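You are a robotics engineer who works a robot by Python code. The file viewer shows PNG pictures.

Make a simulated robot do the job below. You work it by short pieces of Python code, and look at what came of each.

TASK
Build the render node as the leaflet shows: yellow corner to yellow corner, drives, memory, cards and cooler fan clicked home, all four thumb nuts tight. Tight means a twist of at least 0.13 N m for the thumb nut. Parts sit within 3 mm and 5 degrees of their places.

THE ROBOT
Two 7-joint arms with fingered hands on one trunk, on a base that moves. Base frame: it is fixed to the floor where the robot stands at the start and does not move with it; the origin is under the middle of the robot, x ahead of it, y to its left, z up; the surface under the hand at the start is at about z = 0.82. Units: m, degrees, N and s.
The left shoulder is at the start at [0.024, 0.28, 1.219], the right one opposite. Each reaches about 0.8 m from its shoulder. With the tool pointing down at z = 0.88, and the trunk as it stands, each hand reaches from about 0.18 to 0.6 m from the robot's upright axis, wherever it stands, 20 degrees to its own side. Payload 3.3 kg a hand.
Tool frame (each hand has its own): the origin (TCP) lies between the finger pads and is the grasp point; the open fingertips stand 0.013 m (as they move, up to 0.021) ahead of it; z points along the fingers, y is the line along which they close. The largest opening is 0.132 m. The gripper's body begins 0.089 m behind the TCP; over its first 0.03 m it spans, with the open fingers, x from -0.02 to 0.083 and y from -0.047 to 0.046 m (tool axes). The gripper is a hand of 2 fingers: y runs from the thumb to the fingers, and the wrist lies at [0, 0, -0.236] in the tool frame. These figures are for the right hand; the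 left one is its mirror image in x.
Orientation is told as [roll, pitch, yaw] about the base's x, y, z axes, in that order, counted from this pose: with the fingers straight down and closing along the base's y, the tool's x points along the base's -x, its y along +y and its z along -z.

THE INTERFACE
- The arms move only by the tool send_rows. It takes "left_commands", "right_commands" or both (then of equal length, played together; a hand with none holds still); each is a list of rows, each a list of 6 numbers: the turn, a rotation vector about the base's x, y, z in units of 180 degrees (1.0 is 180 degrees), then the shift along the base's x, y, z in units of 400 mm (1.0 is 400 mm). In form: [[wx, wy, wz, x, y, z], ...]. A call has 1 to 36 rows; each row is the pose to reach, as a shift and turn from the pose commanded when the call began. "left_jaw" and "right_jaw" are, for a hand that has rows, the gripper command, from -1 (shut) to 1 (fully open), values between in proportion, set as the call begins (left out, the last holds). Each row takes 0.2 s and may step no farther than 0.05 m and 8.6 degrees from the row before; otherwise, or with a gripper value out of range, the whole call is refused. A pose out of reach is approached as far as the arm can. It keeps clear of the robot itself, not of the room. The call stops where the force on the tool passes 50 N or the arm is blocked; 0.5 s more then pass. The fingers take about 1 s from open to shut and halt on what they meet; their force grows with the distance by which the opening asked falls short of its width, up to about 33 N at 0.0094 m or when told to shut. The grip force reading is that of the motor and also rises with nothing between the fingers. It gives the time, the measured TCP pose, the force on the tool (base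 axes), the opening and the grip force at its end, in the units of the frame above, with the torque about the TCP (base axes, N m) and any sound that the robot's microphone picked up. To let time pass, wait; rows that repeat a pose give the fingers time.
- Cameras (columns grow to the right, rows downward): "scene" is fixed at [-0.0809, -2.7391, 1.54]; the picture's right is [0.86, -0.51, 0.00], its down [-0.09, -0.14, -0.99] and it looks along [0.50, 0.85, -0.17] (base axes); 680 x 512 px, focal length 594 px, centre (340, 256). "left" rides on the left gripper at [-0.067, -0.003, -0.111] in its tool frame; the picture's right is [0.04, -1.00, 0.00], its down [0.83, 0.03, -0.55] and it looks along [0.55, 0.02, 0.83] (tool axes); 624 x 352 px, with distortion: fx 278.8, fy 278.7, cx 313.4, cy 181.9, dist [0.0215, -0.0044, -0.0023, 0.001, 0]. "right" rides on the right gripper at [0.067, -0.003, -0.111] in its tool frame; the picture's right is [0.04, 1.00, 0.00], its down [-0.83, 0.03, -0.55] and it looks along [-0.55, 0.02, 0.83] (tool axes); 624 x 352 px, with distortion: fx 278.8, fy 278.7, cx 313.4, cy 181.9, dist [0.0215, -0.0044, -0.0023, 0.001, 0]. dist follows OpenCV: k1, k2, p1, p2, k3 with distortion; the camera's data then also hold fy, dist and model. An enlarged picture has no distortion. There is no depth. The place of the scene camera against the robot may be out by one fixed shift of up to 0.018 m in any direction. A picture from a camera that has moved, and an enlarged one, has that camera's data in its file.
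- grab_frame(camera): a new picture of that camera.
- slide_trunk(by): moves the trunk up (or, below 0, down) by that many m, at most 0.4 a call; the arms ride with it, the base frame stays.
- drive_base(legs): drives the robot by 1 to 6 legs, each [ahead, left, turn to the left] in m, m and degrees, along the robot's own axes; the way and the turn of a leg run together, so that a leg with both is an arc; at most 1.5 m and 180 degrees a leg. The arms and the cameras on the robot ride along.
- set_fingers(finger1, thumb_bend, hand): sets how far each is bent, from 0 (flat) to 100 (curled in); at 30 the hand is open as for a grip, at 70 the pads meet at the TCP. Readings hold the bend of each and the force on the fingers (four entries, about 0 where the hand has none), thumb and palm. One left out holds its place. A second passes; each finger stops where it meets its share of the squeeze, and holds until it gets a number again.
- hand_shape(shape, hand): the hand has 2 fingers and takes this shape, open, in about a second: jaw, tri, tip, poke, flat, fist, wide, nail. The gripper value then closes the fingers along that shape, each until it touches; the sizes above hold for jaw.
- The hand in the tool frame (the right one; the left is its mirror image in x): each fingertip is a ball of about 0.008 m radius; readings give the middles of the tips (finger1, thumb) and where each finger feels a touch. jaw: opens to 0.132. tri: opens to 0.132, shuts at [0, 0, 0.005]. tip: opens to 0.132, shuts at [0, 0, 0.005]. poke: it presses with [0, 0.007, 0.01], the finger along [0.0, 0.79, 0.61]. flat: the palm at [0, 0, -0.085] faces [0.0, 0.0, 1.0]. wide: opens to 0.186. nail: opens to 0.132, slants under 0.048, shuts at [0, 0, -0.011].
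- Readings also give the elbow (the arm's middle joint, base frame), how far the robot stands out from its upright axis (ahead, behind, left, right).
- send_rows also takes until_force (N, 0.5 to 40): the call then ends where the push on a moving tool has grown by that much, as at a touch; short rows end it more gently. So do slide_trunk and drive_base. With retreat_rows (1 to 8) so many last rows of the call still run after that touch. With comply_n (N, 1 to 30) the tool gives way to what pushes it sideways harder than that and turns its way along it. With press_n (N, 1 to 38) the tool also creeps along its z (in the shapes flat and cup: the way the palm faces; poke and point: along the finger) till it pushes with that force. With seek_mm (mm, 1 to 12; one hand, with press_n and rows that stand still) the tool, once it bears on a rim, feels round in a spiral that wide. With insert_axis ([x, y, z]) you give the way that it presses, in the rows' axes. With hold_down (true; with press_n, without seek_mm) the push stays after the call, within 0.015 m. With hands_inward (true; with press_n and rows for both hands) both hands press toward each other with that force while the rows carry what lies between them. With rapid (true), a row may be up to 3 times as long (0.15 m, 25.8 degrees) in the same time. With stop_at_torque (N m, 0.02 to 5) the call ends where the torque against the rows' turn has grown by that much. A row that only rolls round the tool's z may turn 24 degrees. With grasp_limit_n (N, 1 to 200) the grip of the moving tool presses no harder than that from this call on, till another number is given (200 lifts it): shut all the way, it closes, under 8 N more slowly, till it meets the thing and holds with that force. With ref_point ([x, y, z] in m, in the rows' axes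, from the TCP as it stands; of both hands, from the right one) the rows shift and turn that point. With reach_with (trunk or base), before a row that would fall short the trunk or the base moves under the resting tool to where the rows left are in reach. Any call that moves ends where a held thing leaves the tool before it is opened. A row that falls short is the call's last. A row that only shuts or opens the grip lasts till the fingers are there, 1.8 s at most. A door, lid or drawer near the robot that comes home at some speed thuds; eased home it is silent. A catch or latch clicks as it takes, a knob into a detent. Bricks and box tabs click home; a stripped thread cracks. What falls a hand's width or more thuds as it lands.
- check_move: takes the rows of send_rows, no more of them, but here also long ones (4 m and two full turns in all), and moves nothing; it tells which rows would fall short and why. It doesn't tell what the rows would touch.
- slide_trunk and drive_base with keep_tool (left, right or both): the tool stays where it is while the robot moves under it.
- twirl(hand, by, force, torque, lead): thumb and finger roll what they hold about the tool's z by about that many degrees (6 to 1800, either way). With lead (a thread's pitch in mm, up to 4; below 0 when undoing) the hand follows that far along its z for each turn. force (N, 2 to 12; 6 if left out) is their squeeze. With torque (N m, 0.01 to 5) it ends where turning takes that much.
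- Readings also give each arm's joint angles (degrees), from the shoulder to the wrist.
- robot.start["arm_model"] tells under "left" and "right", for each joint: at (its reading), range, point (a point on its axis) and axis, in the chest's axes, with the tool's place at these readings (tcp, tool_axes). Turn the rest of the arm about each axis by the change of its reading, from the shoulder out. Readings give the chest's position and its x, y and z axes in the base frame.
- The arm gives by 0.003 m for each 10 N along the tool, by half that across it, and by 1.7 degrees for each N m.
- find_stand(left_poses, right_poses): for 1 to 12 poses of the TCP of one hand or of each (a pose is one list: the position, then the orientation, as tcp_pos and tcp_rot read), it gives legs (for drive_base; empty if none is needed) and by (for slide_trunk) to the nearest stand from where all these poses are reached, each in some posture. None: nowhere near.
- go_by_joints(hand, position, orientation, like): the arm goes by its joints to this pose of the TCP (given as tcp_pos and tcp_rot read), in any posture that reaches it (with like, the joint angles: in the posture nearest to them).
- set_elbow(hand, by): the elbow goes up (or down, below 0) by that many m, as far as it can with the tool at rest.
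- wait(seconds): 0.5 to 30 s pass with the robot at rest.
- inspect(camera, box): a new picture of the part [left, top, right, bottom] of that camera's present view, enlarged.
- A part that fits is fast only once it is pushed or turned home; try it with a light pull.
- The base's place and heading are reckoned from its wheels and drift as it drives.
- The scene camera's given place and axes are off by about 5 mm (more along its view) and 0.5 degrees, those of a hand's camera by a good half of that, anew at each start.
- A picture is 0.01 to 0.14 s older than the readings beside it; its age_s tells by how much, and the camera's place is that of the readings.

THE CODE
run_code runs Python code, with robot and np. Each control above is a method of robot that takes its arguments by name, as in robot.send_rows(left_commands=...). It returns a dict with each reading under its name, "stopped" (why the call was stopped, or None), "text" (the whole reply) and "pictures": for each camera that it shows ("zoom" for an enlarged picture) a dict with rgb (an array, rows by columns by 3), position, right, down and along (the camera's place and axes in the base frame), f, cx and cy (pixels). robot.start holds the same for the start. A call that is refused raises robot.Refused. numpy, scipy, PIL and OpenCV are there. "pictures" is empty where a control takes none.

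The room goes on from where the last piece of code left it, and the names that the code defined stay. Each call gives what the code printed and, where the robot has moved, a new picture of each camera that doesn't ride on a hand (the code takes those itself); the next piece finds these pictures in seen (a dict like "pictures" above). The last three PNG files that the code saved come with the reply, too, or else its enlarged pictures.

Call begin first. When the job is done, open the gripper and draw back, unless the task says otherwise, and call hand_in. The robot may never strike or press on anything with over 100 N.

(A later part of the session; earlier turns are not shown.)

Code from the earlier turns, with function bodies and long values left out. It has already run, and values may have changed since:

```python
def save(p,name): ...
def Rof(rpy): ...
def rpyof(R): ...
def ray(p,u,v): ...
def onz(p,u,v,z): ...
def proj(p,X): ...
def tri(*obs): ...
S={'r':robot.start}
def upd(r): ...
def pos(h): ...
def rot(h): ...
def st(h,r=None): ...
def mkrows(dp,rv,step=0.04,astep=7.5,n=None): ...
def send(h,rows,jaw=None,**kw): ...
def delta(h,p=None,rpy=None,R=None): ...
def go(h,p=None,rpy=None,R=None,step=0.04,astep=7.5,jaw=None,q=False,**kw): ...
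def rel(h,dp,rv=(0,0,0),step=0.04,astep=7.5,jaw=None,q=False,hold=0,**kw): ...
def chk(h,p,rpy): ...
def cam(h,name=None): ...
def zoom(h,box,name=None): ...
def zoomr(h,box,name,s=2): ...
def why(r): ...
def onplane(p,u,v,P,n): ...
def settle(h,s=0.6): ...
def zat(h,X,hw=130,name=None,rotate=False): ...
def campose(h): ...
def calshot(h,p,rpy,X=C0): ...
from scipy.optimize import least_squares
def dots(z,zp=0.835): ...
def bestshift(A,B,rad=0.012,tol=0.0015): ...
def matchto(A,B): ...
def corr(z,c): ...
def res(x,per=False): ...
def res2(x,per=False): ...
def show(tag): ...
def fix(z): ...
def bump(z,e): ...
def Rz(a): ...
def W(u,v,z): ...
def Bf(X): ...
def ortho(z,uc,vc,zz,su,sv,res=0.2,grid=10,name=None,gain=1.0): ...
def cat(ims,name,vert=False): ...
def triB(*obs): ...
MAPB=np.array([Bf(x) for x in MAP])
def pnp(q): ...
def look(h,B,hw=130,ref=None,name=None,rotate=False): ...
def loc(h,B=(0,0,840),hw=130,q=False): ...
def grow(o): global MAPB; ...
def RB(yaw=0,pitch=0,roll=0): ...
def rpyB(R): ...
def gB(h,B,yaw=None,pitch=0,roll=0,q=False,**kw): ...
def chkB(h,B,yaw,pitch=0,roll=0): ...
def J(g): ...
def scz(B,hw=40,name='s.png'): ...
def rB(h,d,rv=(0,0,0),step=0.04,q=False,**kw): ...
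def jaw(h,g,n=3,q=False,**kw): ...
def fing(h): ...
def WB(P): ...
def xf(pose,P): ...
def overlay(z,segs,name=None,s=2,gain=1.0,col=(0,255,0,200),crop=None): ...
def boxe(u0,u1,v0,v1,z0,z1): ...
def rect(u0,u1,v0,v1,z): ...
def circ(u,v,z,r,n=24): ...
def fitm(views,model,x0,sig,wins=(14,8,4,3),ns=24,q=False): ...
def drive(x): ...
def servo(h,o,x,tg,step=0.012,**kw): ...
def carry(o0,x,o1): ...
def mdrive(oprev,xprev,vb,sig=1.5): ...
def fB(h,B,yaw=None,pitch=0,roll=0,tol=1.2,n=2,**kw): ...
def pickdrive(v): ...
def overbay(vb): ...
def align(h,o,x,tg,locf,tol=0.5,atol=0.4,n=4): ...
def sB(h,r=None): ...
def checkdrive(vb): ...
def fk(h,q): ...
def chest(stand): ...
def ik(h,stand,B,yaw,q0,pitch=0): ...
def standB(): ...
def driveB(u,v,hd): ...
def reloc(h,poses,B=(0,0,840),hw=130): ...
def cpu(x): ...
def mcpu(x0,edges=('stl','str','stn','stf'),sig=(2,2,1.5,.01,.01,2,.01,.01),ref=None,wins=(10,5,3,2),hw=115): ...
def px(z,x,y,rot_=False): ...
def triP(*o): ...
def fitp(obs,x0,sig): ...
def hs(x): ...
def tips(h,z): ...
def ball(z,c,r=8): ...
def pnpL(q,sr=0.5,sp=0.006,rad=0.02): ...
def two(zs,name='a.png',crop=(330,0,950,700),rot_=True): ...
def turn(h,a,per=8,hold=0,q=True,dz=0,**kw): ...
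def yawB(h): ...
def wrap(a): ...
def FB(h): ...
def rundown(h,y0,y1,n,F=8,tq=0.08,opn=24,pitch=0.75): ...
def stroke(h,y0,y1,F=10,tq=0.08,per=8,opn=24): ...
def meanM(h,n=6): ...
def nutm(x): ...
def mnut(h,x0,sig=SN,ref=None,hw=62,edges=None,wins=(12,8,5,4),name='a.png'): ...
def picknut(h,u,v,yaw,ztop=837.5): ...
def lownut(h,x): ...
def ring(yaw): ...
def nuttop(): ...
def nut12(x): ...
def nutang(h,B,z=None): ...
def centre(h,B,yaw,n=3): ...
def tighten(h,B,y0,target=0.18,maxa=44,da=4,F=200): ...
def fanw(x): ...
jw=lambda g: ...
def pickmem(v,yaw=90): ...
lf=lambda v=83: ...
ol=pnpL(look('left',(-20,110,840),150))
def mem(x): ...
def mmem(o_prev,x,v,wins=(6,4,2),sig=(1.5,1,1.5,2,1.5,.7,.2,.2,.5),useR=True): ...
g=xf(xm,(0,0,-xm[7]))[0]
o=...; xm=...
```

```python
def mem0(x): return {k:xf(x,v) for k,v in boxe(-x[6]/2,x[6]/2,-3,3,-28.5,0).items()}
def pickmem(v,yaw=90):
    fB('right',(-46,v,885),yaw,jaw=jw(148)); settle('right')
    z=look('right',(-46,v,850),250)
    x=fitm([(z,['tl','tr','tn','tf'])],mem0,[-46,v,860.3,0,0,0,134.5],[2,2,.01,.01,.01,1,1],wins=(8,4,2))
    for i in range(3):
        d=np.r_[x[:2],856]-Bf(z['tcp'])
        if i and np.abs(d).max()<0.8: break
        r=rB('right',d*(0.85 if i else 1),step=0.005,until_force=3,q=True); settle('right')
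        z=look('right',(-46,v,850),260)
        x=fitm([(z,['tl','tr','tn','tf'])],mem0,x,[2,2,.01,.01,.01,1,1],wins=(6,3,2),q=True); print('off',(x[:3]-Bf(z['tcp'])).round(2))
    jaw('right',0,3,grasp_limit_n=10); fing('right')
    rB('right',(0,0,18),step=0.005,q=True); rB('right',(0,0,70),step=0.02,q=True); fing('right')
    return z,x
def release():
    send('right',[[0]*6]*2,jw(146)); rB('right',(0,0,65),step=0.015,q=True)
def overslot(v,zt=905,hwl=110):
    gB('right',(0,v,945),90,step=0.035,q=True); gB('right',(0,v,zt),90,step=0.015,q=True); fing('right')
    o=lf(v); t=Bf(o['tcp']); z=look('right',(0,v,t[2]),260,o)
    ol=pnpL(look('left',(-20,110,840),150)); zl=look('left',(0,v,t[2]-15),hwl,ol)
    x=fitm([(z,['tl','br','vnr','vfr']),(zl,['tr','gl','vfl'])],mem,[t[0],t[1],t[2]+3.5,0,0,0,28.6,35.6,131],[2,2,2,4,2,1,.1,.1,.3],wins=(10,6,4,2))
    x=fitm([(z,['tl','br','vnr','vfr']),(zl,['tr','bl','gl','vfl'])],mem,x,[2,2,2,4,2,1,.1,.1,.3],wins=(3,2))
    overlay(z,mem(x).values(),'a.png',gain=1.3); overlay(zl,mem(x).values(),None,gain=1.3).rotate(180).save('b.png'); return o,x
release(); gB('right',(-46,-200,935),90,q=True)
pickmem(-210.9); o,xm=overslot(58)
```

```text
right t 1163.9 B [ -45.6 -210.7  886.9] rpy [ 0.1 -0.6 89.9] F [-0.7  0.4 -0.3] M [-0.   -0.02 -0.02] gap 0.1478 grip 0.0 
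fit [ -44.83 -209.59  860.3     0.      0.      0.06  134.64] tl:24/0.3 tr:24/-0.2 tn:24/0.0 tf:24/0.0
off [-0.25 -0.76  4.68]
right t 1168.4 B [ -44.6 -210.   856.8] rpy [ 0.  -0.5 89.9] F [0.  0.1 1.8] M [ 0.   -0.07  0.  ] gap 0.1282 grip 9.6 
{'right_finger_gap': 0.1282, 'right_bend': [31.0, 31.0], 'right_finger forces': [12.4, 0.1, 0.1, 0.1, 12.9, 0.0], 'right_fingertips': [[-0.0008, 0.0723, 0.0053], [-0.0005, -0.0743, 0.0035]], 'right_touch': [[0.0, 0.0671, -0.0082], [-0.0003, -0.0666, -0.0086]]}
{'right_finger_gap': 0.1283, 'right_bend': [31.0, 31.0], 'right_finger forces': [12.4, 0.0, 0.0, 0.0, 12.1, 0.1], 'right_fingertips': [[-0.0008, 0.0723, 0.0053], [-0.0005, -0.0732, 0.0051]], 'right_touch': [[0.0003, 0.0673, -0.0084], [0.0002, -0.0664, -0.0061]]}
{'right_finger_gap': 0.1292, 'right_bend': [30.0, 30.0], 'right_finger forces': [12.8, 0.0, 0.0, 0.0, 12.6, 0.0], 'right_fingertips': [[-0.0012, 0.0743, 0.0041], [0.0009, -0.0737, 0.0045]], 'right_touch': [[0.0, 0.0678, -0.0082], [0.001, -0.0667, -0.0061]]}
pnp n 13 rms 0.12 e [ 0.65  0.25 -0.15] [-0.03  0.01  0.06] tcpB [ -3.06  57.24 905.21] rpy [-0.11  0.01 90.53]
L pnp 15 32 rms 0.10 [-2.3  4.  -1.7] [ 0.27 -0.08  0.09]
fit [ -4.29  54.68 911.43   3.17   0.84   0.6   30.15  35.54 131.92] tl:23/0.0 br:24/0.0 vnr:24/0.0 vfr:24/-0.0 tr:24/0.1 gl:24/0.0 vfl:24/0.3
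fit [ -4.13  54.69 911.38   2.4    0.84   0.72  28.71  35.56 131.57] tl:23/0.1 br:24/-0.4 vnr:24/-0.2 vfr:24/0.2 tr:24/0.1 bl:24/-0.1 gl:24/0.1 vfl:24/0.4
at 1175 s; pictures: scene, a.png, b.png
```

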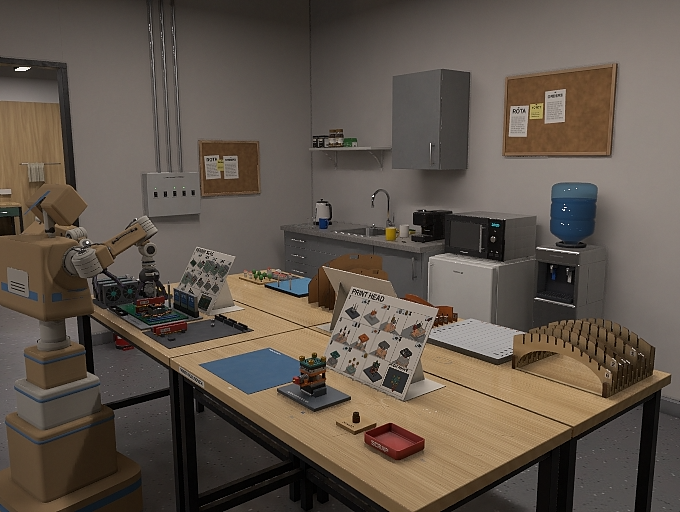

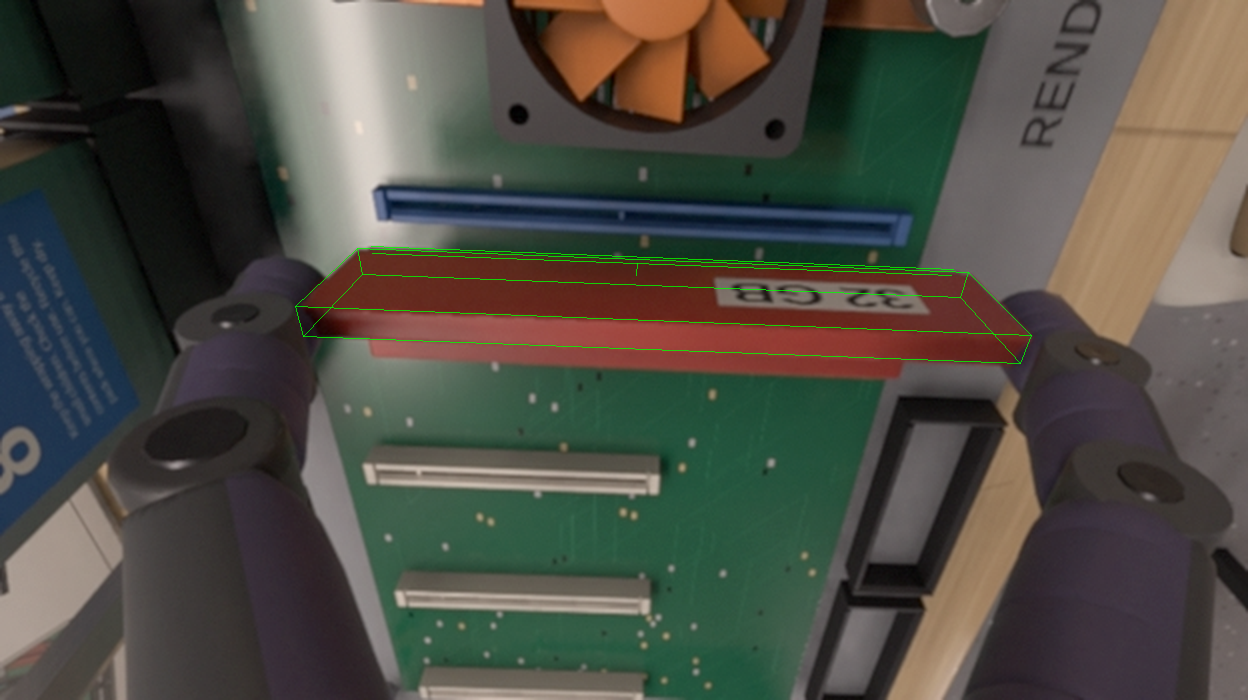

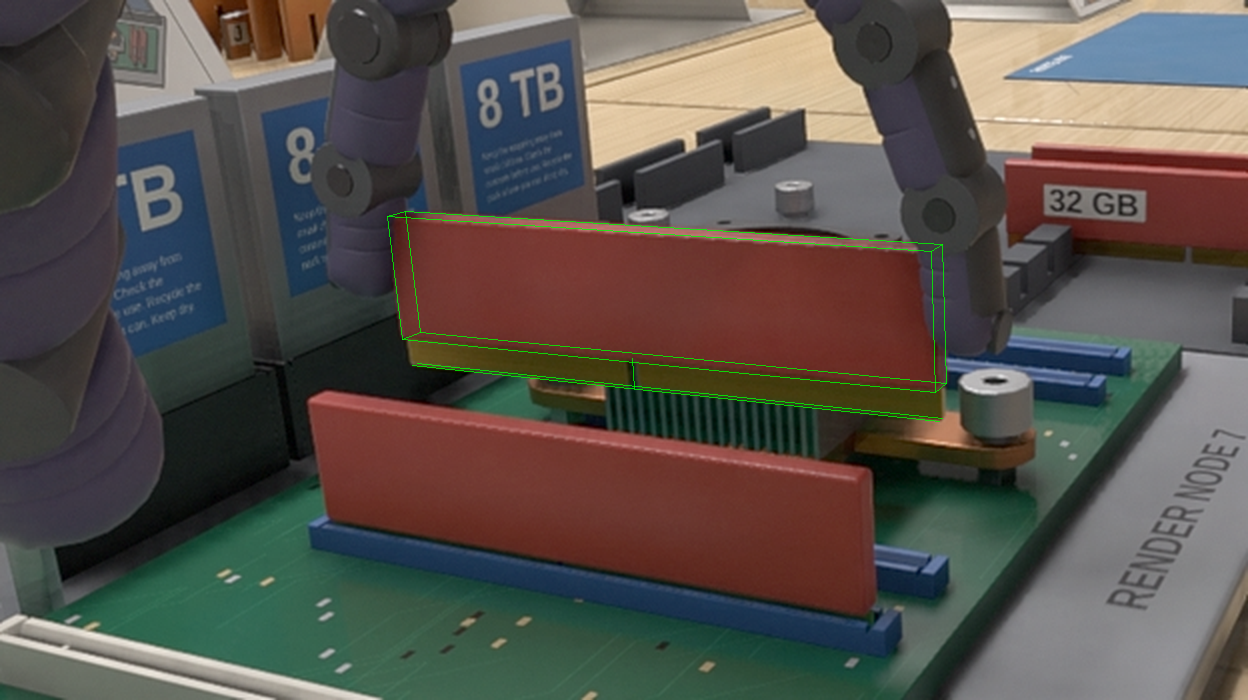

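```python
def putmem(o,x,v,zlev=908):
    servo('right',o,x,[0,v,zlev],q=True); o,x=mmem(o,x,v,wins=(4,3,2),sig=(1.5,1,1.5,2,1.5,.7,.1,.1,.3))
    o,x=align('right',o,x,[0,v,884.3],lambda: lf(v),tol=0.5,atol=0.5,n=5)
    z=look('right',(0,v,x[2]-5),260,o); overlay(z,mem(x).values(),'a.png',gain=1.3)
    r=rB('right',(0,0,-12),step=0.001,until_force=6); fing('right')
    o2=lf(v); print('end',carry(o,x,o2)[:6].round(2))
    look('left',(0,v,862),110,ol,'b.png',True); return r
r=putmem(o,xm,58)
```

```text
move [ 4.25  3.04 -3.46] [-2.4  -0.84 -0.72]
pnp n 15 rms 0.12 e [0.26 1.15 0.29] [-0.01  0.01  0.02] tcpB [  1.09  60.57 901.82] rpy [-0.74  2.42 89.76]
L pnp 17 36 rms 0.13 [-2.4  4.2 -1.7] [ 0.25 -0.09  0.07]
fit [ -0.16  58.28 908.01  -0.01   0.19  -0.12  28.6   35.51 131.49] tl:24/0.0 br:24/-0.3 vnr:24/-0.0 vfr:24/0.3 tr:24/0.2 bl:24/-0.2 gl:24/-0.0 vfl:24/0.5
gold centre [ -0.28  58.28 872.5 ]
move [  0.18  -0.28 -23.71] [ 0.01 -0.19  0.12]
pnp n 8 rms 0.11 e [ 0.16 -0.32  0.45] [-0.01 -0.    0.07] tcpB [  0.64  59.1  879.14] rpy [-0.78  2.31 89.76]
  part [ -0.62  56.81 885.33   0.1    0.15  -0.11]
move [ 0.53  1.01 -0.87] [-0.09 -0.13  0.1 ]
pnp n 10 rms 0.12 e [ 0.17 -0.4   0.39] [-0.    0.    0.05] tcpB [  1.34  61.28 877.89] rpy [-1.17  2.72 89.75]
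  part [  0.04  59.03 884.08  -0.31  -0.23  -0.11]
move [-0.06 -0.84  0.19] [0.26 0.2  0.1 ]
pnp n 9 rms 0.12 e [ 0.4   1.01 -0.15] [0.   0.01 0.01] tcpB [  2.08  60.14 879.14] rpy [-1.02  2.06 89.77]
  part [  0.8   57.82 885.31   0.35  -0.08  -0.09]
move [-0.69  0.13 -0.87] [-0.3   0.07  0.08]
pnp n 11 rms 0.80 e [-0.09 -0.84  1.51] [-0.07 -0.04  0.02] tcpB [  1.71  60.19 877.81] rpy [-0.66  2.6  89.7 ]
  part [  0.46  57.93 884.01  -0.19   0.28  -0.19]
right t 1183.5 B [  0.4  59.2 866.8] rpy [-0.6  2.5 89.6] F [-0.9  0.3  2.9] M [-0.02 -0.01  0.01] gap 0.1275 grip 10.8 ['heard: snap', 'stopped in row 12  (touch)']
{'right_finger_gap': 0.1275, 'right_bend': [31.0, 31.0], 'right_finger forces': [12.2, 0.0, 0.0, 0.0, 11.8, 0.0], 'right_fingertips': [[0.0002, 0.0737, 0.0042], [-0.0005, -0.0732, 0.0048]], 'right_touch': [[0.0, 0.0666, -0.0087], [-0.0002, -0.066, -0.0083]]}
pnp n 12 rms 0.52 e [ 0.13 -0.05  1.33] [-0.08 -0.05  0.05] tcpB [  0.89  59.59 868.6 ] rpy [-0.65  2.56 89.78]
end [ -0.35  57.32 874.8   -0.15   0.28  -0.11]
at 1184 s; pictures: scene, a.png, b.png
```

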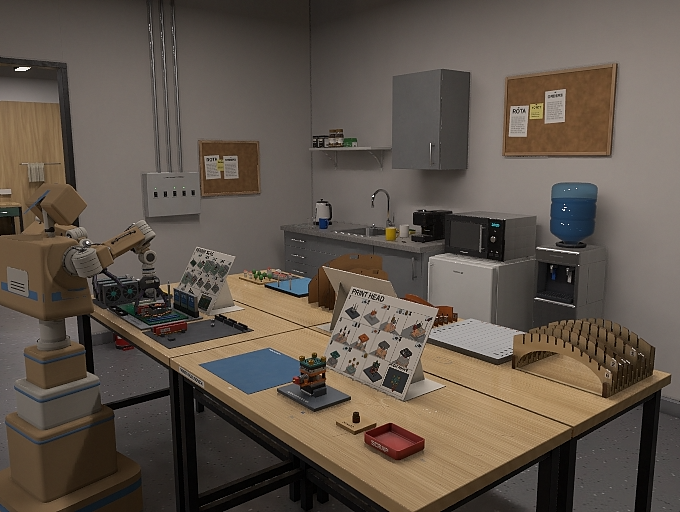

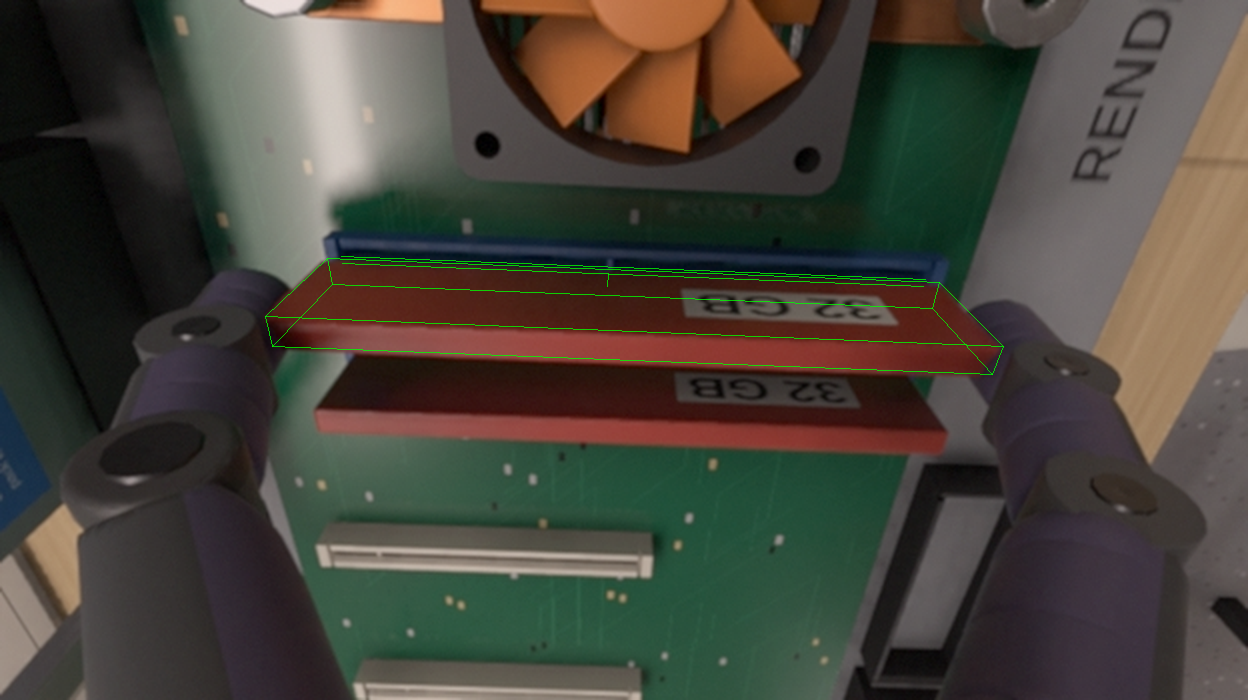

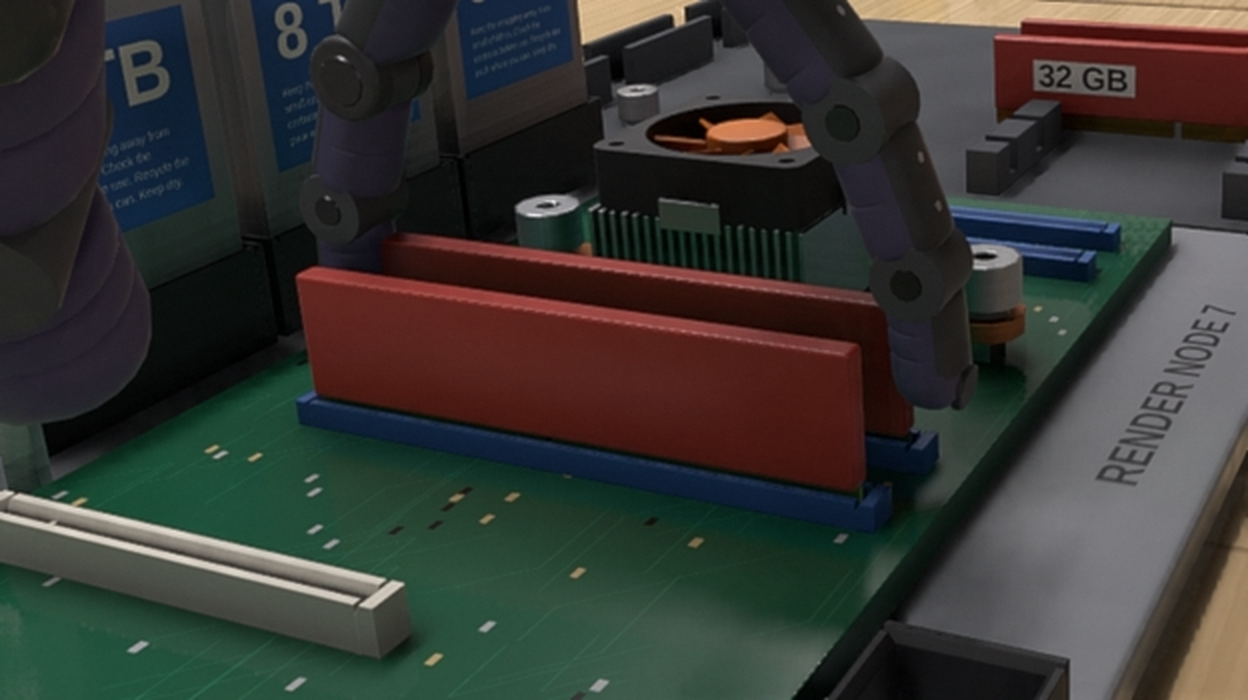

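```python
release(); gB('right',(-46,-200,940),90,q=True); gB('right',(-46,-238,935),0,q=True); gB('right',(-46,-238.7,925),-90); why(S['r'])
assert abs(wrap(yawB('right')+90))<2
pickmem(-238.7,-90)
gB('right',(-46,-238,945),0,astep=6,q=True); gB('right',(-46,-230,945),90,astep=6,q=True)
o,xm=overslot(-58,925,85)
```

```text
right t 1194.8 B [ -46.7 -239.2  925.5] rpy [  0.   -0.2 -90.3] F [0.2 0.3 0.5] M [0.01 0.02 0.  ] gap 0.1469 grip 0.0 
["right joints allow a turn about the tool's z of: [0.0, -340.0]"]
right t 1196.2 B [ -45.4 -238.5  885.6] rpy [  0.1   0.2 -90.2] F [-0.3  1.  -0.7] M [ 0.02 -0.    0.01] gap 0.1455 grip 0.1 
fit [ -44.62 -240.22  860.3    -0.      0.      0.11  134.93] tl:24/0.3 tr:24/-0.2 tn:24/-0.0 tf:24/0.0
off [-1.52 -0.27  3.27]
off [-0.37 -0.87  4.68]
off [-0.4  -0.89  4.63]
right t 1202.6 B [ -45.1 -239.2  855.6] rpy [  0.    0.2 -90.2] F [-1.5  0.4  1.1] M [-0.01  0.08  0.01] gap 0.1278 grip 10.2 
{'right_finger_gap': 0.1278, 'right_bend': [32.0, 31.0], 'right_finger forces': [12.2, 0.0, 0.0, 0.0, 12.7, 0.0], 'right_fingertips': [[-0.0001, 0.0708, 0.0042], [-0.0002, -0.0756, 0.0037]], 'right_touch': [[0.0003, 0.0651, -0.0065], [-0.0002, -0.0684, -0.0075]]}
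{'right_finger_gap': 0.1278, 'right_bend': [32.0, 31.0], 'right_finger forces': [12.3, 0.1, 0.0, 0.0, 12.1, 0.0], 'right_fingertips': [[-0.0001, 0.0708, 0.0042], [0.0001, -0.0752, 0.0042]], 'right_touch': [[-0.0003, 0.0659, -0.007], [-0.0001, -0.0681, -0.0067]]}
{'right_finger_gap': 0.1268, 'right_bend': [32.0, 31.0], 'right_finger forces': [11.4, 0.1, 0.0, 0.0, 11.1, 0.0], 'right_fingertips': [[-0.0001, 0.0708, 0.0042], [0.0001, -0.0752, 0.0042]], 'right_touch': [[0.0, 0.0652, -0.0072], [0.0001, -0.0683, -0.0073]]}
pnp n 19 rms 0.16 e [0.36 0.23 0.71] [0.04 0.01 0.05] tcpB [  1.59 -56.19 922.48] rpy [ 0.05  0.4  90.19]
L pnp 11 25 rms 0.06 [-1.8  3.9 -0.9] [ 0.27 -0.07  0.1 ]
fit [  2.54 -56.14 928.42  -0.12   0.99   0.18  27.56  34.4  131.7 ] tl:24/-0.0 br:24/-0.0 vnr:24/0.0 vfr:24/-0.3 tr:24/0.2 gl:24/-0.0 vfl:24/0.0
fit [  2.65 -56.13 928.39  -0.68   1.04   0.27  26.84  34.43 131.5 ] tl:24/0.0 br:24/-0.1 vnr:24/-0.0 vfr:24/0.0 tr:24/0.0 bl:24/-0.1 gl:24/0.0 vfl:24/0.0
at 1215 s; pictures: scene, a.png, b.png
```

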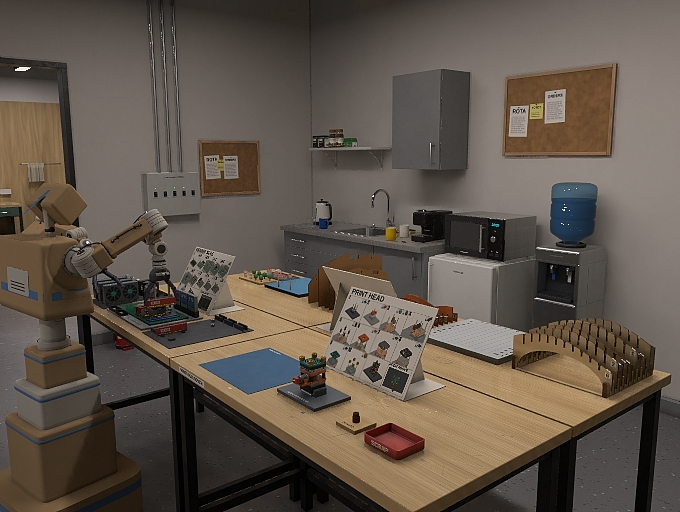

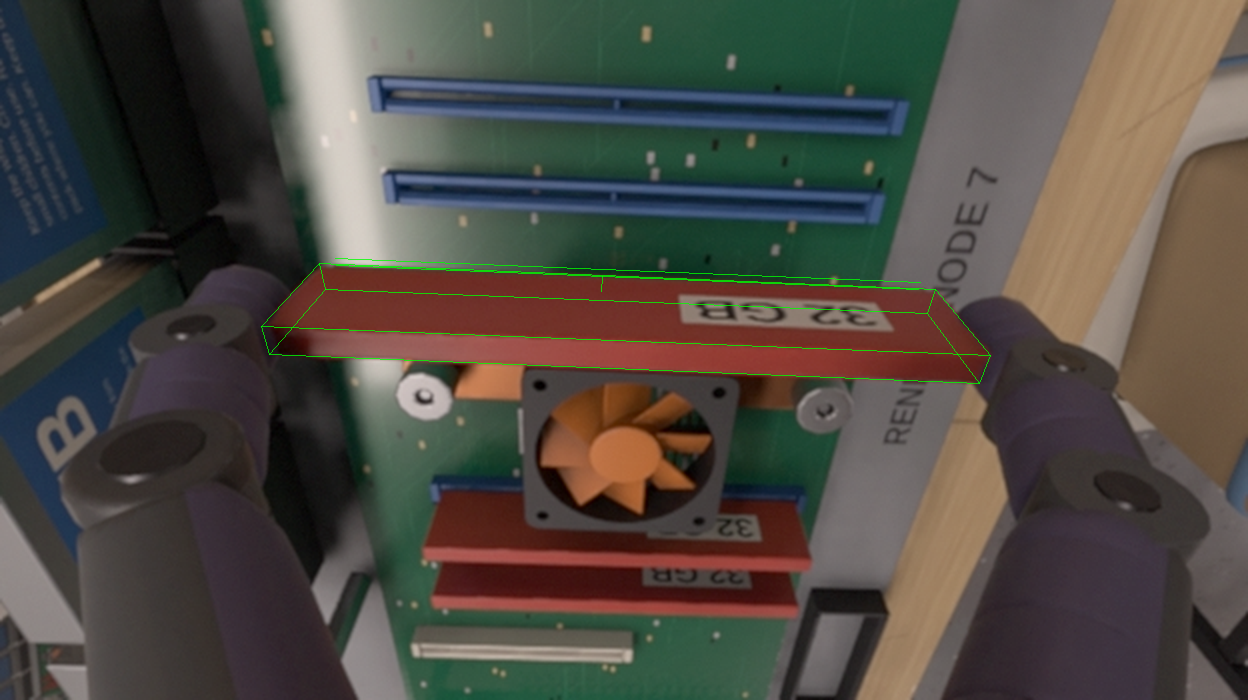

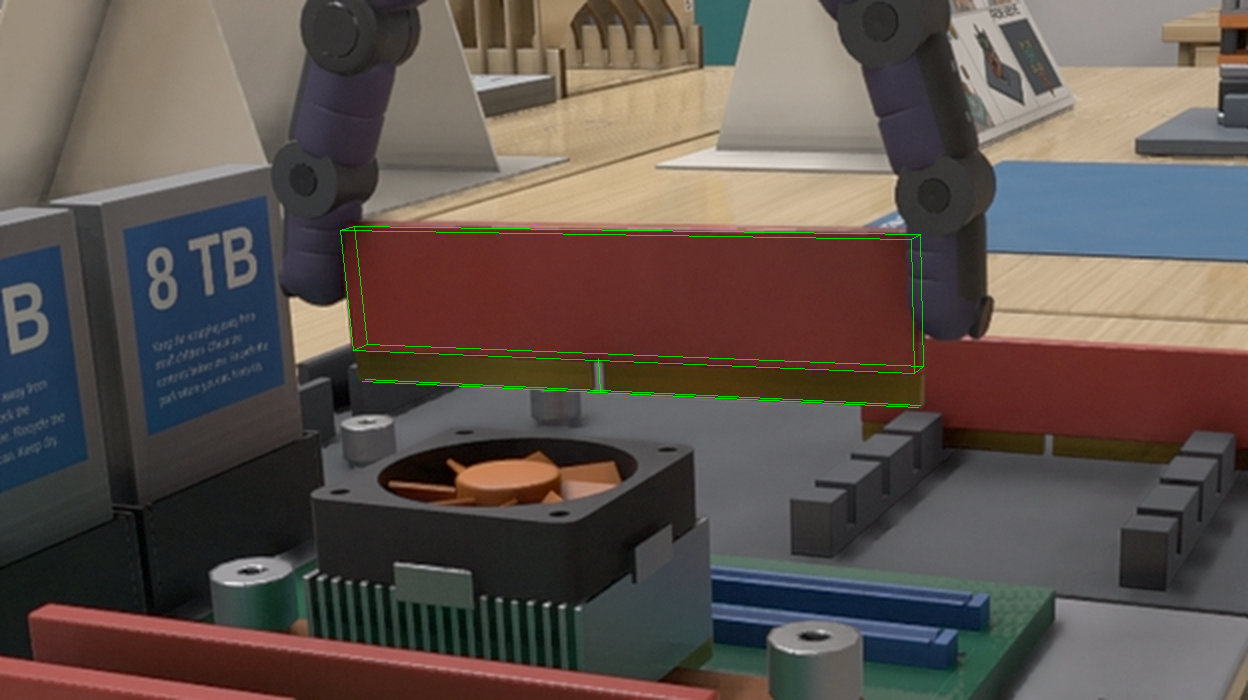

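```python
def mem(x):
    L=65.75; e={k:xf(x,v) for k,v in boxe(-L,L,-3,3,-28.55,0).items()}
    e['gl']=xf(x,[(-L,0.8,-35.55),(L,0.8,-35.55)]); e['key']=xf(x,[(5.7,0.8,-35.55),(5.7,0.8,-28.55)]); return e
def mmem(o_prev,x,v,wins=(4,3,2),hwl=85):
    o=lf(v); x0=carry(o_prev,x,o); z=look('right',(0,v,x0[2]-5),260,o)
    ol=pnpL(look('left',(-20,110,840),150)); zl=look('left',(0,v,x0[2]-20),hwl,ol)
    x=fitm([(z,['tl','br','vnr','vfr']),(zl,['bl','gl','vfl'])],mem,x0,[2,2,2,3,2,1],wins=wins)
    print('gold centre',xf(x,(0,0,-35.55))[0].round(2))
    overlay(z,mem(x).values(),'a.png',gain=1.3); overlay(zl,mem(x).values(),None,gain=1.3).rotate(180).save('b.png'); return o,x
x=xm[:6].copy(); x[2]+=1.3; x[1]-=0.8; x[3]+=0.8
o,xm=mmem(o,x,-58)
```

```text
pnp n 19 rms 0.16 e [0.37 0.24 0.72] [0.03 0.01 0.05] tcpB [  1.6  -56.19 922.5 ] rpy [ 0.06  0.4  90.19]
L pnp 12 26 rms 0.07 [-1.8  3.7 -0.9] [ 0.33 -0.08  0.12]
fit [  2.7  -56.77 929.59   1.35   1.03   0.22] tl:24/-0.2 br:24/-0.0 vnr:24/-0.2 vfr:24/-0.0 bl:24/-0.5 gl:24/0.2 vfl:24/0.0
gold centre [  2.06 -55.94 894.06]
at 1215 s; pictures: a.png, b.png
```

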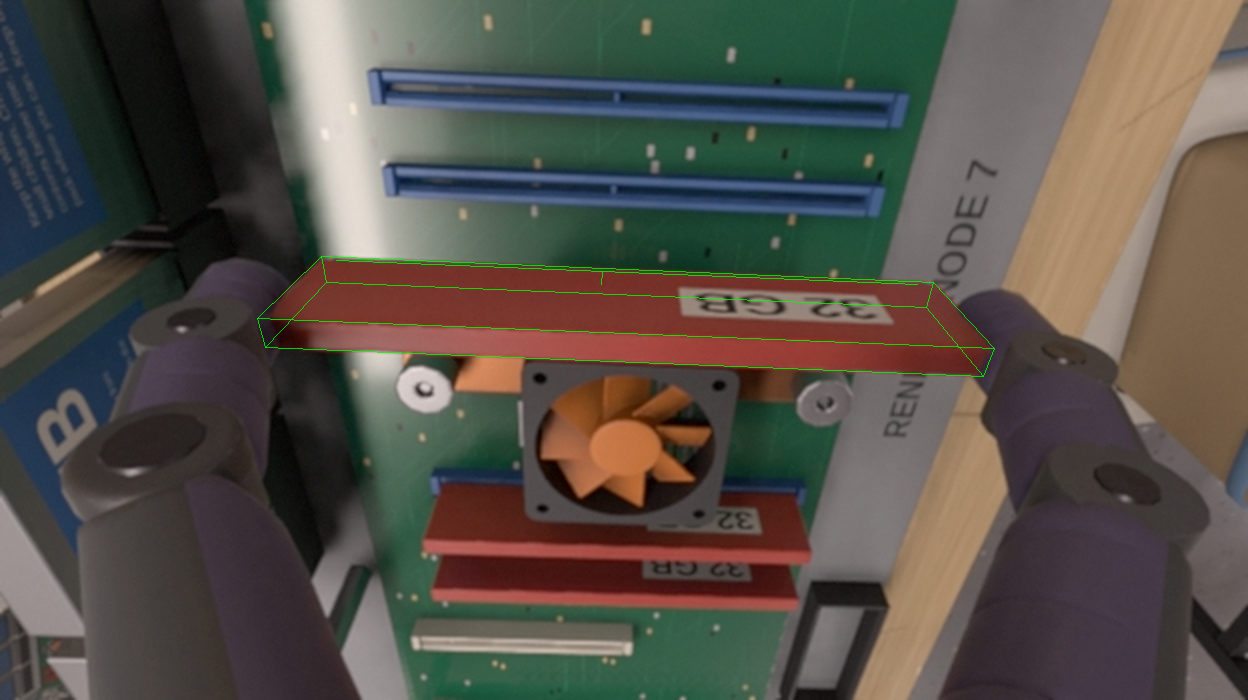

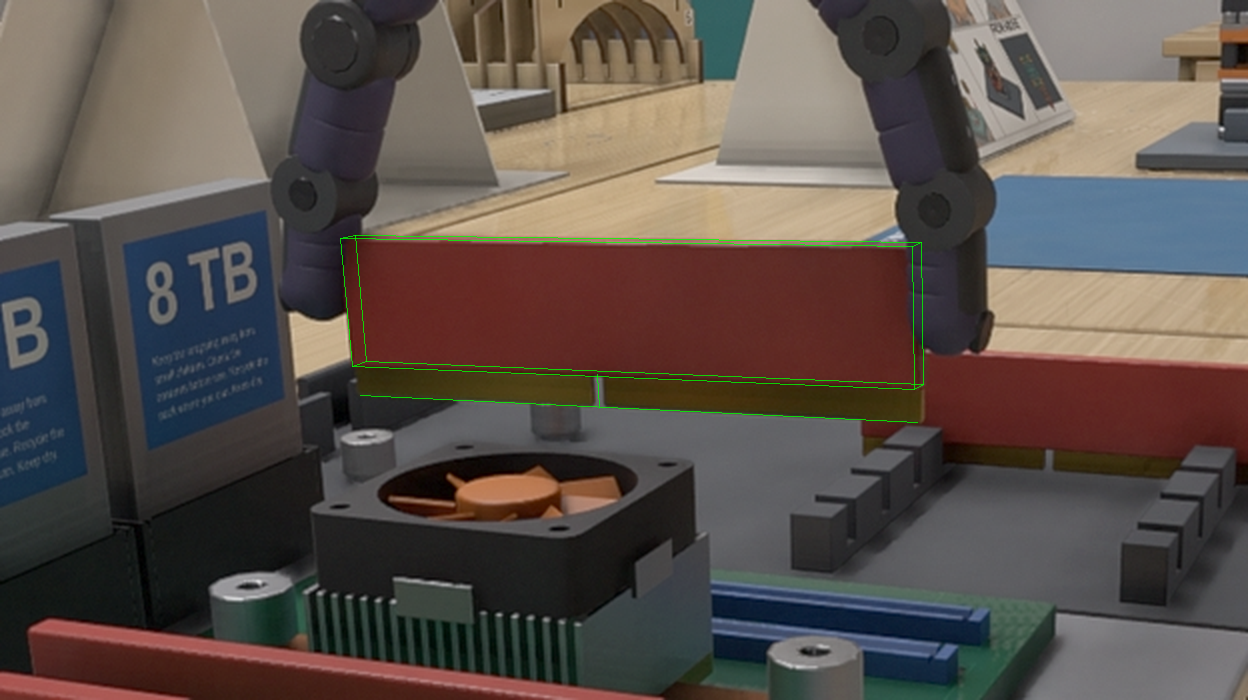

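```python
def putmem(o,x,v):
    o,x=align('right',o,x,[0,v,884.3],lambda: lf(v),tol=0.5,atol=0.6,n=5)
    r=rB('right',(0,0,-12),step=0.001,until_force=6); fing('right')
    o2=lf(v); x2=carry(o,x,o2); print('end',x2[:6].round(2))
    z=look('right',(0,v,870),260,o2); overlay(z,mem([0,v,875,0,0,0]).values(),'a.png',gain=1.3); return r
r=putmem(o,xm,-58); scz((0,-58,870),22,'b.png')
```

```text
move [ -2.57  -1.39 -45.32] [-1.35 -1.03 -0.22]
pnp n 17 rms 0.15 e [0.5  0.53 0.23] [-0.04  0.03  0.04] tcpB [ -1.23 -57.73 876.86] rpy [-0.99  1.49 89.71]
  part [ -0.26 -58.19 883.98   0.27  -0.02  -0.23]
right t 1221.2 B [ -0.6 -57.7 868.1] rpy [-1.   1.6 89.6] F [-1.1 -2.5  2.6] M [ 0.03 -0.03  0.03] gap 0.1268 grip 10.2 ['heard: snap', 'stopped in row 12  (touch)']
{'right_finger_gap': 0.1268, 'right_bend': [32.0, 31.0], 'right_finger forces': [12.1, 0.0, 0.1, 0.0, 11.3, 0.0], 'right_fingertips': [[-0.0001, 0.0708, 0.0042], [0.0001, -0.0752, 0.0042]], 'right_touch': [[0.0002, 0.066, -0.0066], [0.0003, -0.0679, -0.0071]]}
pnp n 20 rms 0.10 e [-0.22  0.43  0.03] [ 0.   -0.01  0.08] tcpB [ -0.4  -57.08 868.18] rpy [-0.99  1.57 89.72]
end [  0.56 -57.53 875.3    0.18  -0.02  -0.22]
at 1221 s; pictures: scene, a.png, b.png
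```

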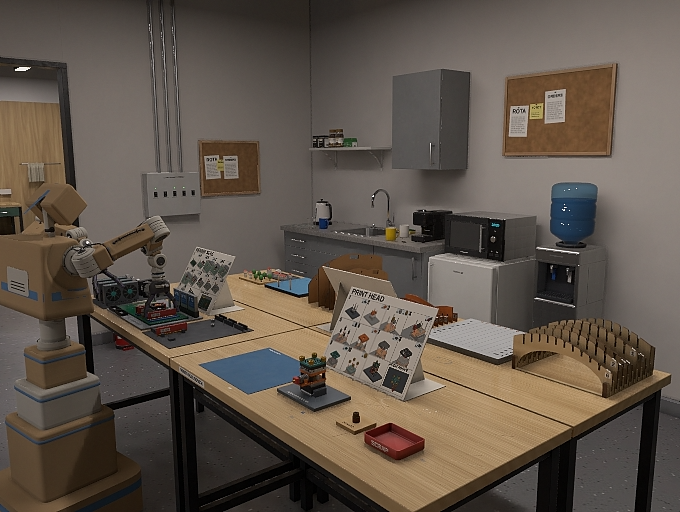

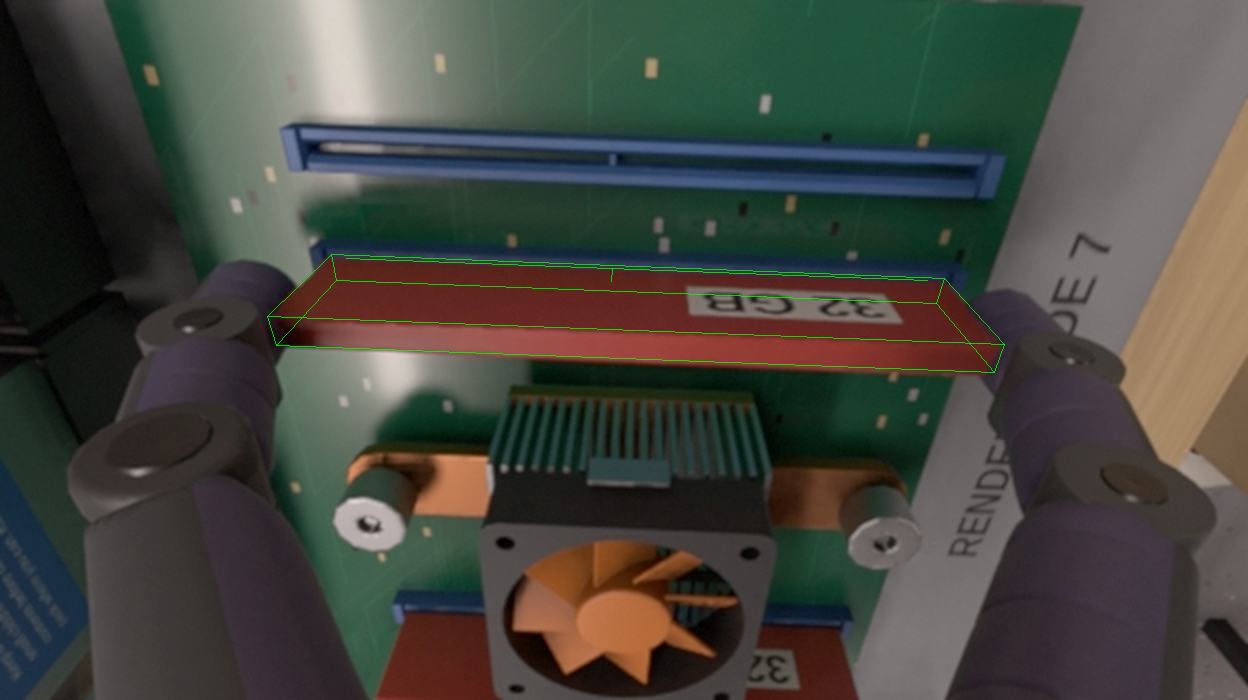

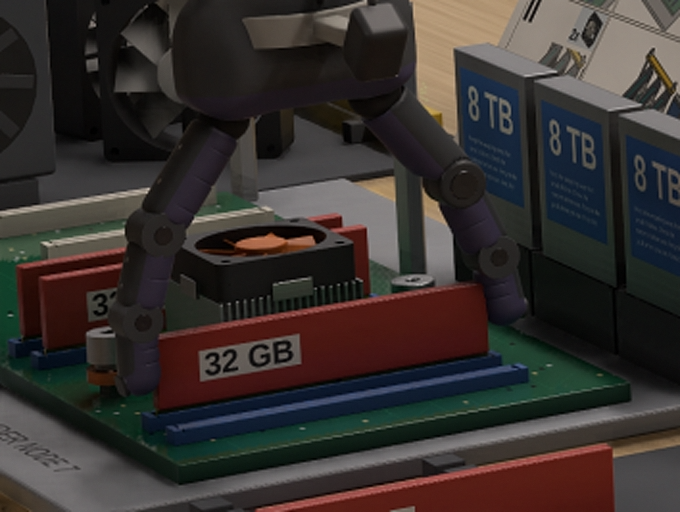

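```python
release(); gB('right',(-46,-260,930),90,q=True)
pickmem(-270.3)
gB('right',(0,-83,945),90,step=0.035,q=True); gB('right',(0,-83,925),90,step=0.015,q=True); fing('right')
o=lf(-83); t=Bf(o['tcp']); o,xm=mmem(o,np.array([t[0],t[1],t[2]+6.5,0,0.7,0]),-83,wins=(8,5,3,2))
```

```text
right t 1228.7 B [ -46.4 -271.   885.7] rpy [-0.3 -0.1 89.9] F [ 1.  -0.8 -0.1] M [-0.01  0.01  0.03] gap 0.1449 grip 0.1 
fit [ -45.18 -269.49  860.3     0.      0.      0.07  134.47] tl:24/0.2 tr:24/-0.2 tn:24/0.0 tf:24/0.0
off [-0.03 -1.2   4.67]
off [0.17 0.69 4.01]
right t 1233.9 B [ -44.9 -271.3  856.5] rpy [-0.5 -0.2 89.9] F [-0.4  0.1  0.2] M [-0.03 -0.11  0.01] gap 0.1267 grip 10.4 
{'right_finger_gap': 0.1267, 'right_bend': [32.0, 31.0], 'right_finger forces': [11.0, 0.0, 0.0, 0.0, 11.6, 0.0], 'right_fingertips': [[0.0002, 0.0709, 0.0054], [-0.0004, -0.0759, 0.0043]], 'right_touch': [[-0.0001, 0.0654, -0.0073], [0.0002, -0.0677, -0.0075]]}
{'right_finger_gap': 0.1266, 'right_bend': [32.0, 31.0], 'right_finger forces': [11.3, 0.0, 0.0, 0.1, 11.1, 0.0], 'right_fingertips': [[0.0002, 0.0709, 0.0054], [-0.0003, -0.0753, 0.0042]], 'right_touch': [[-0.0004, 0.0663, -0.0071], [0.0002, -0.0678, -0.006]]}
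{'right_finger_gap': 0.1266, 'right_bend': [32.0, 31.0], 'right_finger forces': [11.1, 0.0, 0.0, 0.0, 11.0, 0.0], 'right_fingertips': [[0.0002, 0.0709, 0.0054], [-0.0003, -0.0753, 0.0042]], 'right_touch': [[-0.0001, 0.0656, -0.0059], [0.0, -0.0681, -0.0057]]}
pnp n 14 rms 0.11 e [-0.31  0.81  0.11] [ 0.03 -0.01  0.13] tcpB [  0.06 -82.79 925.18] rpy [-0.1   0.24 89.92]
pnp n 14 rms 0.10 e [-0.33  0.82  0.09] [ 0.03 -0.02  0.13] tcpB [  0.04 -82.78 925.15] rpy [-0.1   0.24 89.91]
L pnp 14 30 rms 0.37 [-2.5  3.6 -2.4] [ 0.12 -0.2   0.2 ]
fit [  1.89 -83.74 932.28   0.72   1.48   0.34] tl:24/-0.5 br:24/-0.5 vnr:24/-0.2 vfr:23/0.5 bl:24/-0.8 gl:24/-0.0 vfl:24/0.3
gold centre [  0.97 -83.29 896.74]
at 1239 s; pictures: scene, a.png, b.png
```

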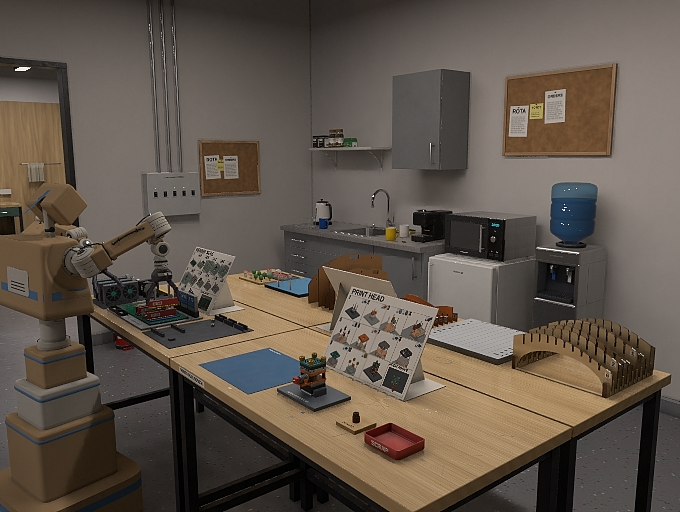

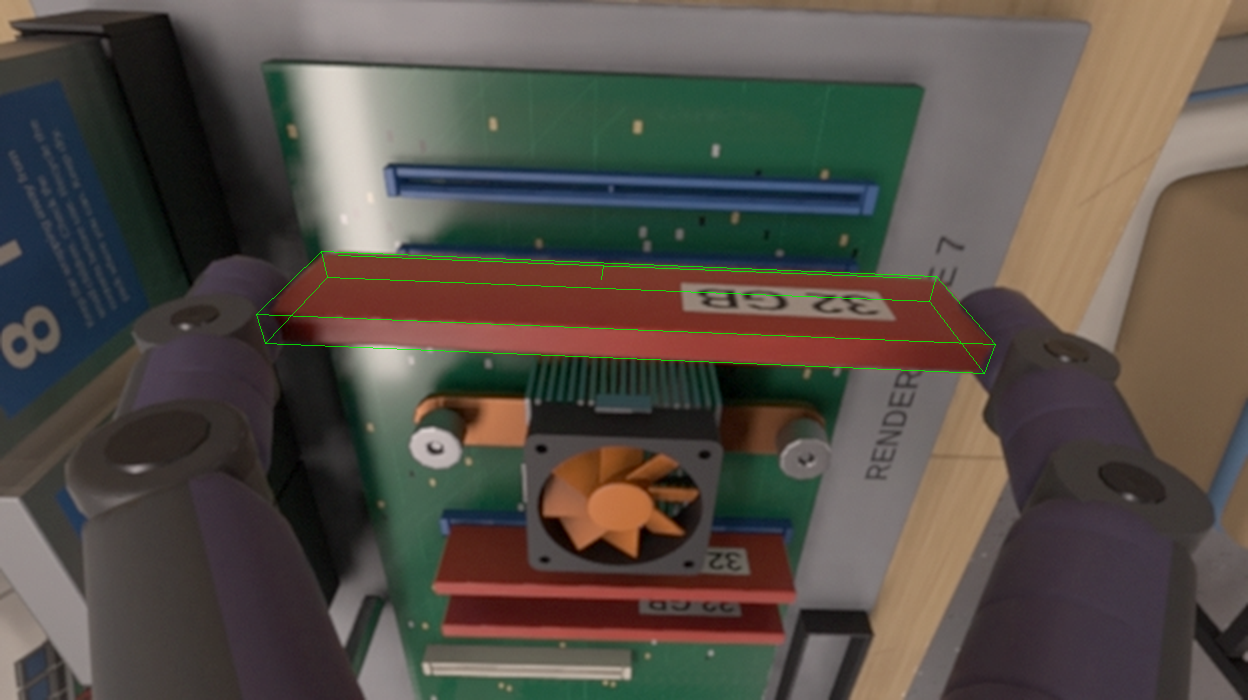

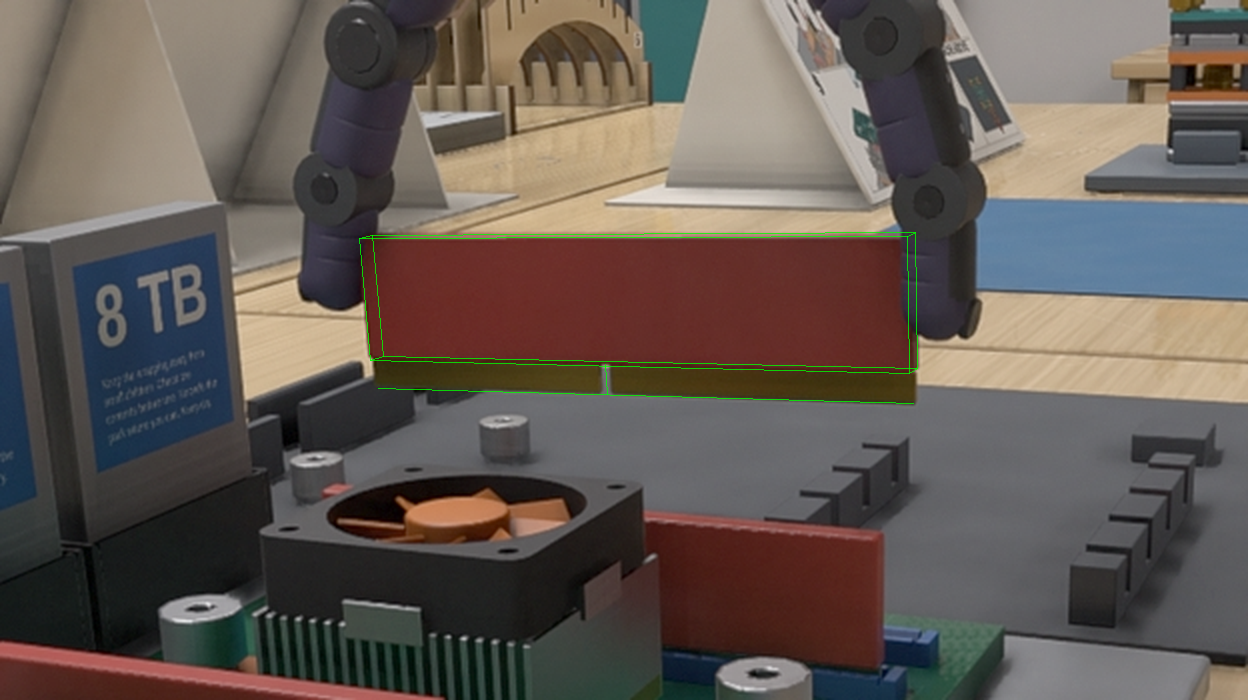

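```python
import warnings; warnings.filterwarnings('ignore')
def pnpL(q,sr=0.5,sp=0.006,rad=0.02):
    M=WB(MAPB); d,_=dots(q,M[0,2]); sc,s=bestshift(d[:,2:],M[:,:2],rad=rad,tol=0.002)
    ok,j,A2,s=matchto(d[:,2:]+s,M[:,:2]); X=M[j[ok]]; uv=d[ok,:2]
    def f(e): return np.r_[((proj(bump(q,e),X)-uv)/0.3).ravel(),e[3:]/np.radians(sr),e[:3]/sp]
    e=np.zeros(6)
    for it in range(5):
        s=least_squares(f,e,loss='soft_l1',f_scale=1.5,x_scale=0.001); e=s.x
        r=np.linalg.norm(s.fun[:-6].reshape(-1,2),axis=1)*.3
        if r.max()<0.6 or len(X)<8: break
        k=r<r.max()*0.8; X=X[k]; uv=uv[k]
    o=bump(q,s.x); o['e']=s.x; o['X']=X; o['uv']=uv; print('L pnp',len(X),len(d),'rms %.2f'%(np.std(s.fun[:-6])*.3),(s.x[:3]*1000).round(1),np.degrees(s.x[3:]).round(2)); return o
o,xm=mmem(o,xm,-83)
r=putmem(o,xm,-83); scz((0,-83,870),22,'b.png')
```

```text
pnp n 14 rms 0.12 e [-0.32  0.79  0.11] [ 0.04 -0.02  0.14] tcpB [  0.05 -82.81 925.18] rpy [-0.1   0.23 89.92]
L pnp 12 28 rms 0.07 [-2.2  3.8 -1.6] [ 0.29 -0.02  0.07]
fit [  1.51 -83.56 931.8    0.46   1.51   0.09] tl:24/-0.0 br:24/-0.2 vnr:24/-0.3 vfr:24/0.2 bl:24/-0.8 gl:24/0.2 vfl:24/0.2
gold centre [  0.58 -83.27 896.27]
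move [ -1.34   0.5  -47.55] [-0.46 -1.51 -0.09]
pnp n 7 rms 0.10 e [-0.22  0.04  0.44] [ 0.01 -0.01  0.06] tcpB [  1.34 -83.88 878.23] rpy [-1.57  0.4  89.91]
  part [  2.64 -84.61 884.89   0.29   0.04   0.09]
move [-2.24  1.34 -0.51] [-0.24 -0.03 -0.07]
pnp n 6 rms 0.12 e [-0.82  0.88  0.24] [ 0.01 -0.01  0.08] tcpB [ -1.77 -82.32 877.63] rpy [-1.59  0.45 89.89]
  part [ -0.48 -83.04 884.29   0.24   0.02   0.07]
right t 1246.6 B [ -0.5 -82.3 867.6] rpy [-1.5  0.3 89.8] F [1.9 0.4 2.3] M [-0.03  0.01 -0.01] gap 0.1255 grip 10.3 ['heard: snap', 'stopped in row 12  (touch)']
{'right_finger_gap': 0.1255, 'right_bend': [32.0, 31.0], 'right_finger forces': [10.0, 0.1, 0.0, 0.1, 12.3, 0.1], 'right_fingertips': [[0.0004, 0.071, 0.0041], [-0.0003, -0.0753, 0.0042]], 'right_touch': [[0.0, 0.0669, -0.0068], [0.0004, -0.0677, -0.0055]]}
pnp n 7 rms 0.10 e [ 0.3  -0.11  0.87] [ 0.02 -0.03  0.12] tcpB [ -0.68 -82.23 868.51] rpy [-1.55  0.35 89.92]
end [  0.62 -82.96 875.18   0.34   0.06   0.1 ]
at 1247 s; pictures: scene, a.png, b.png
```

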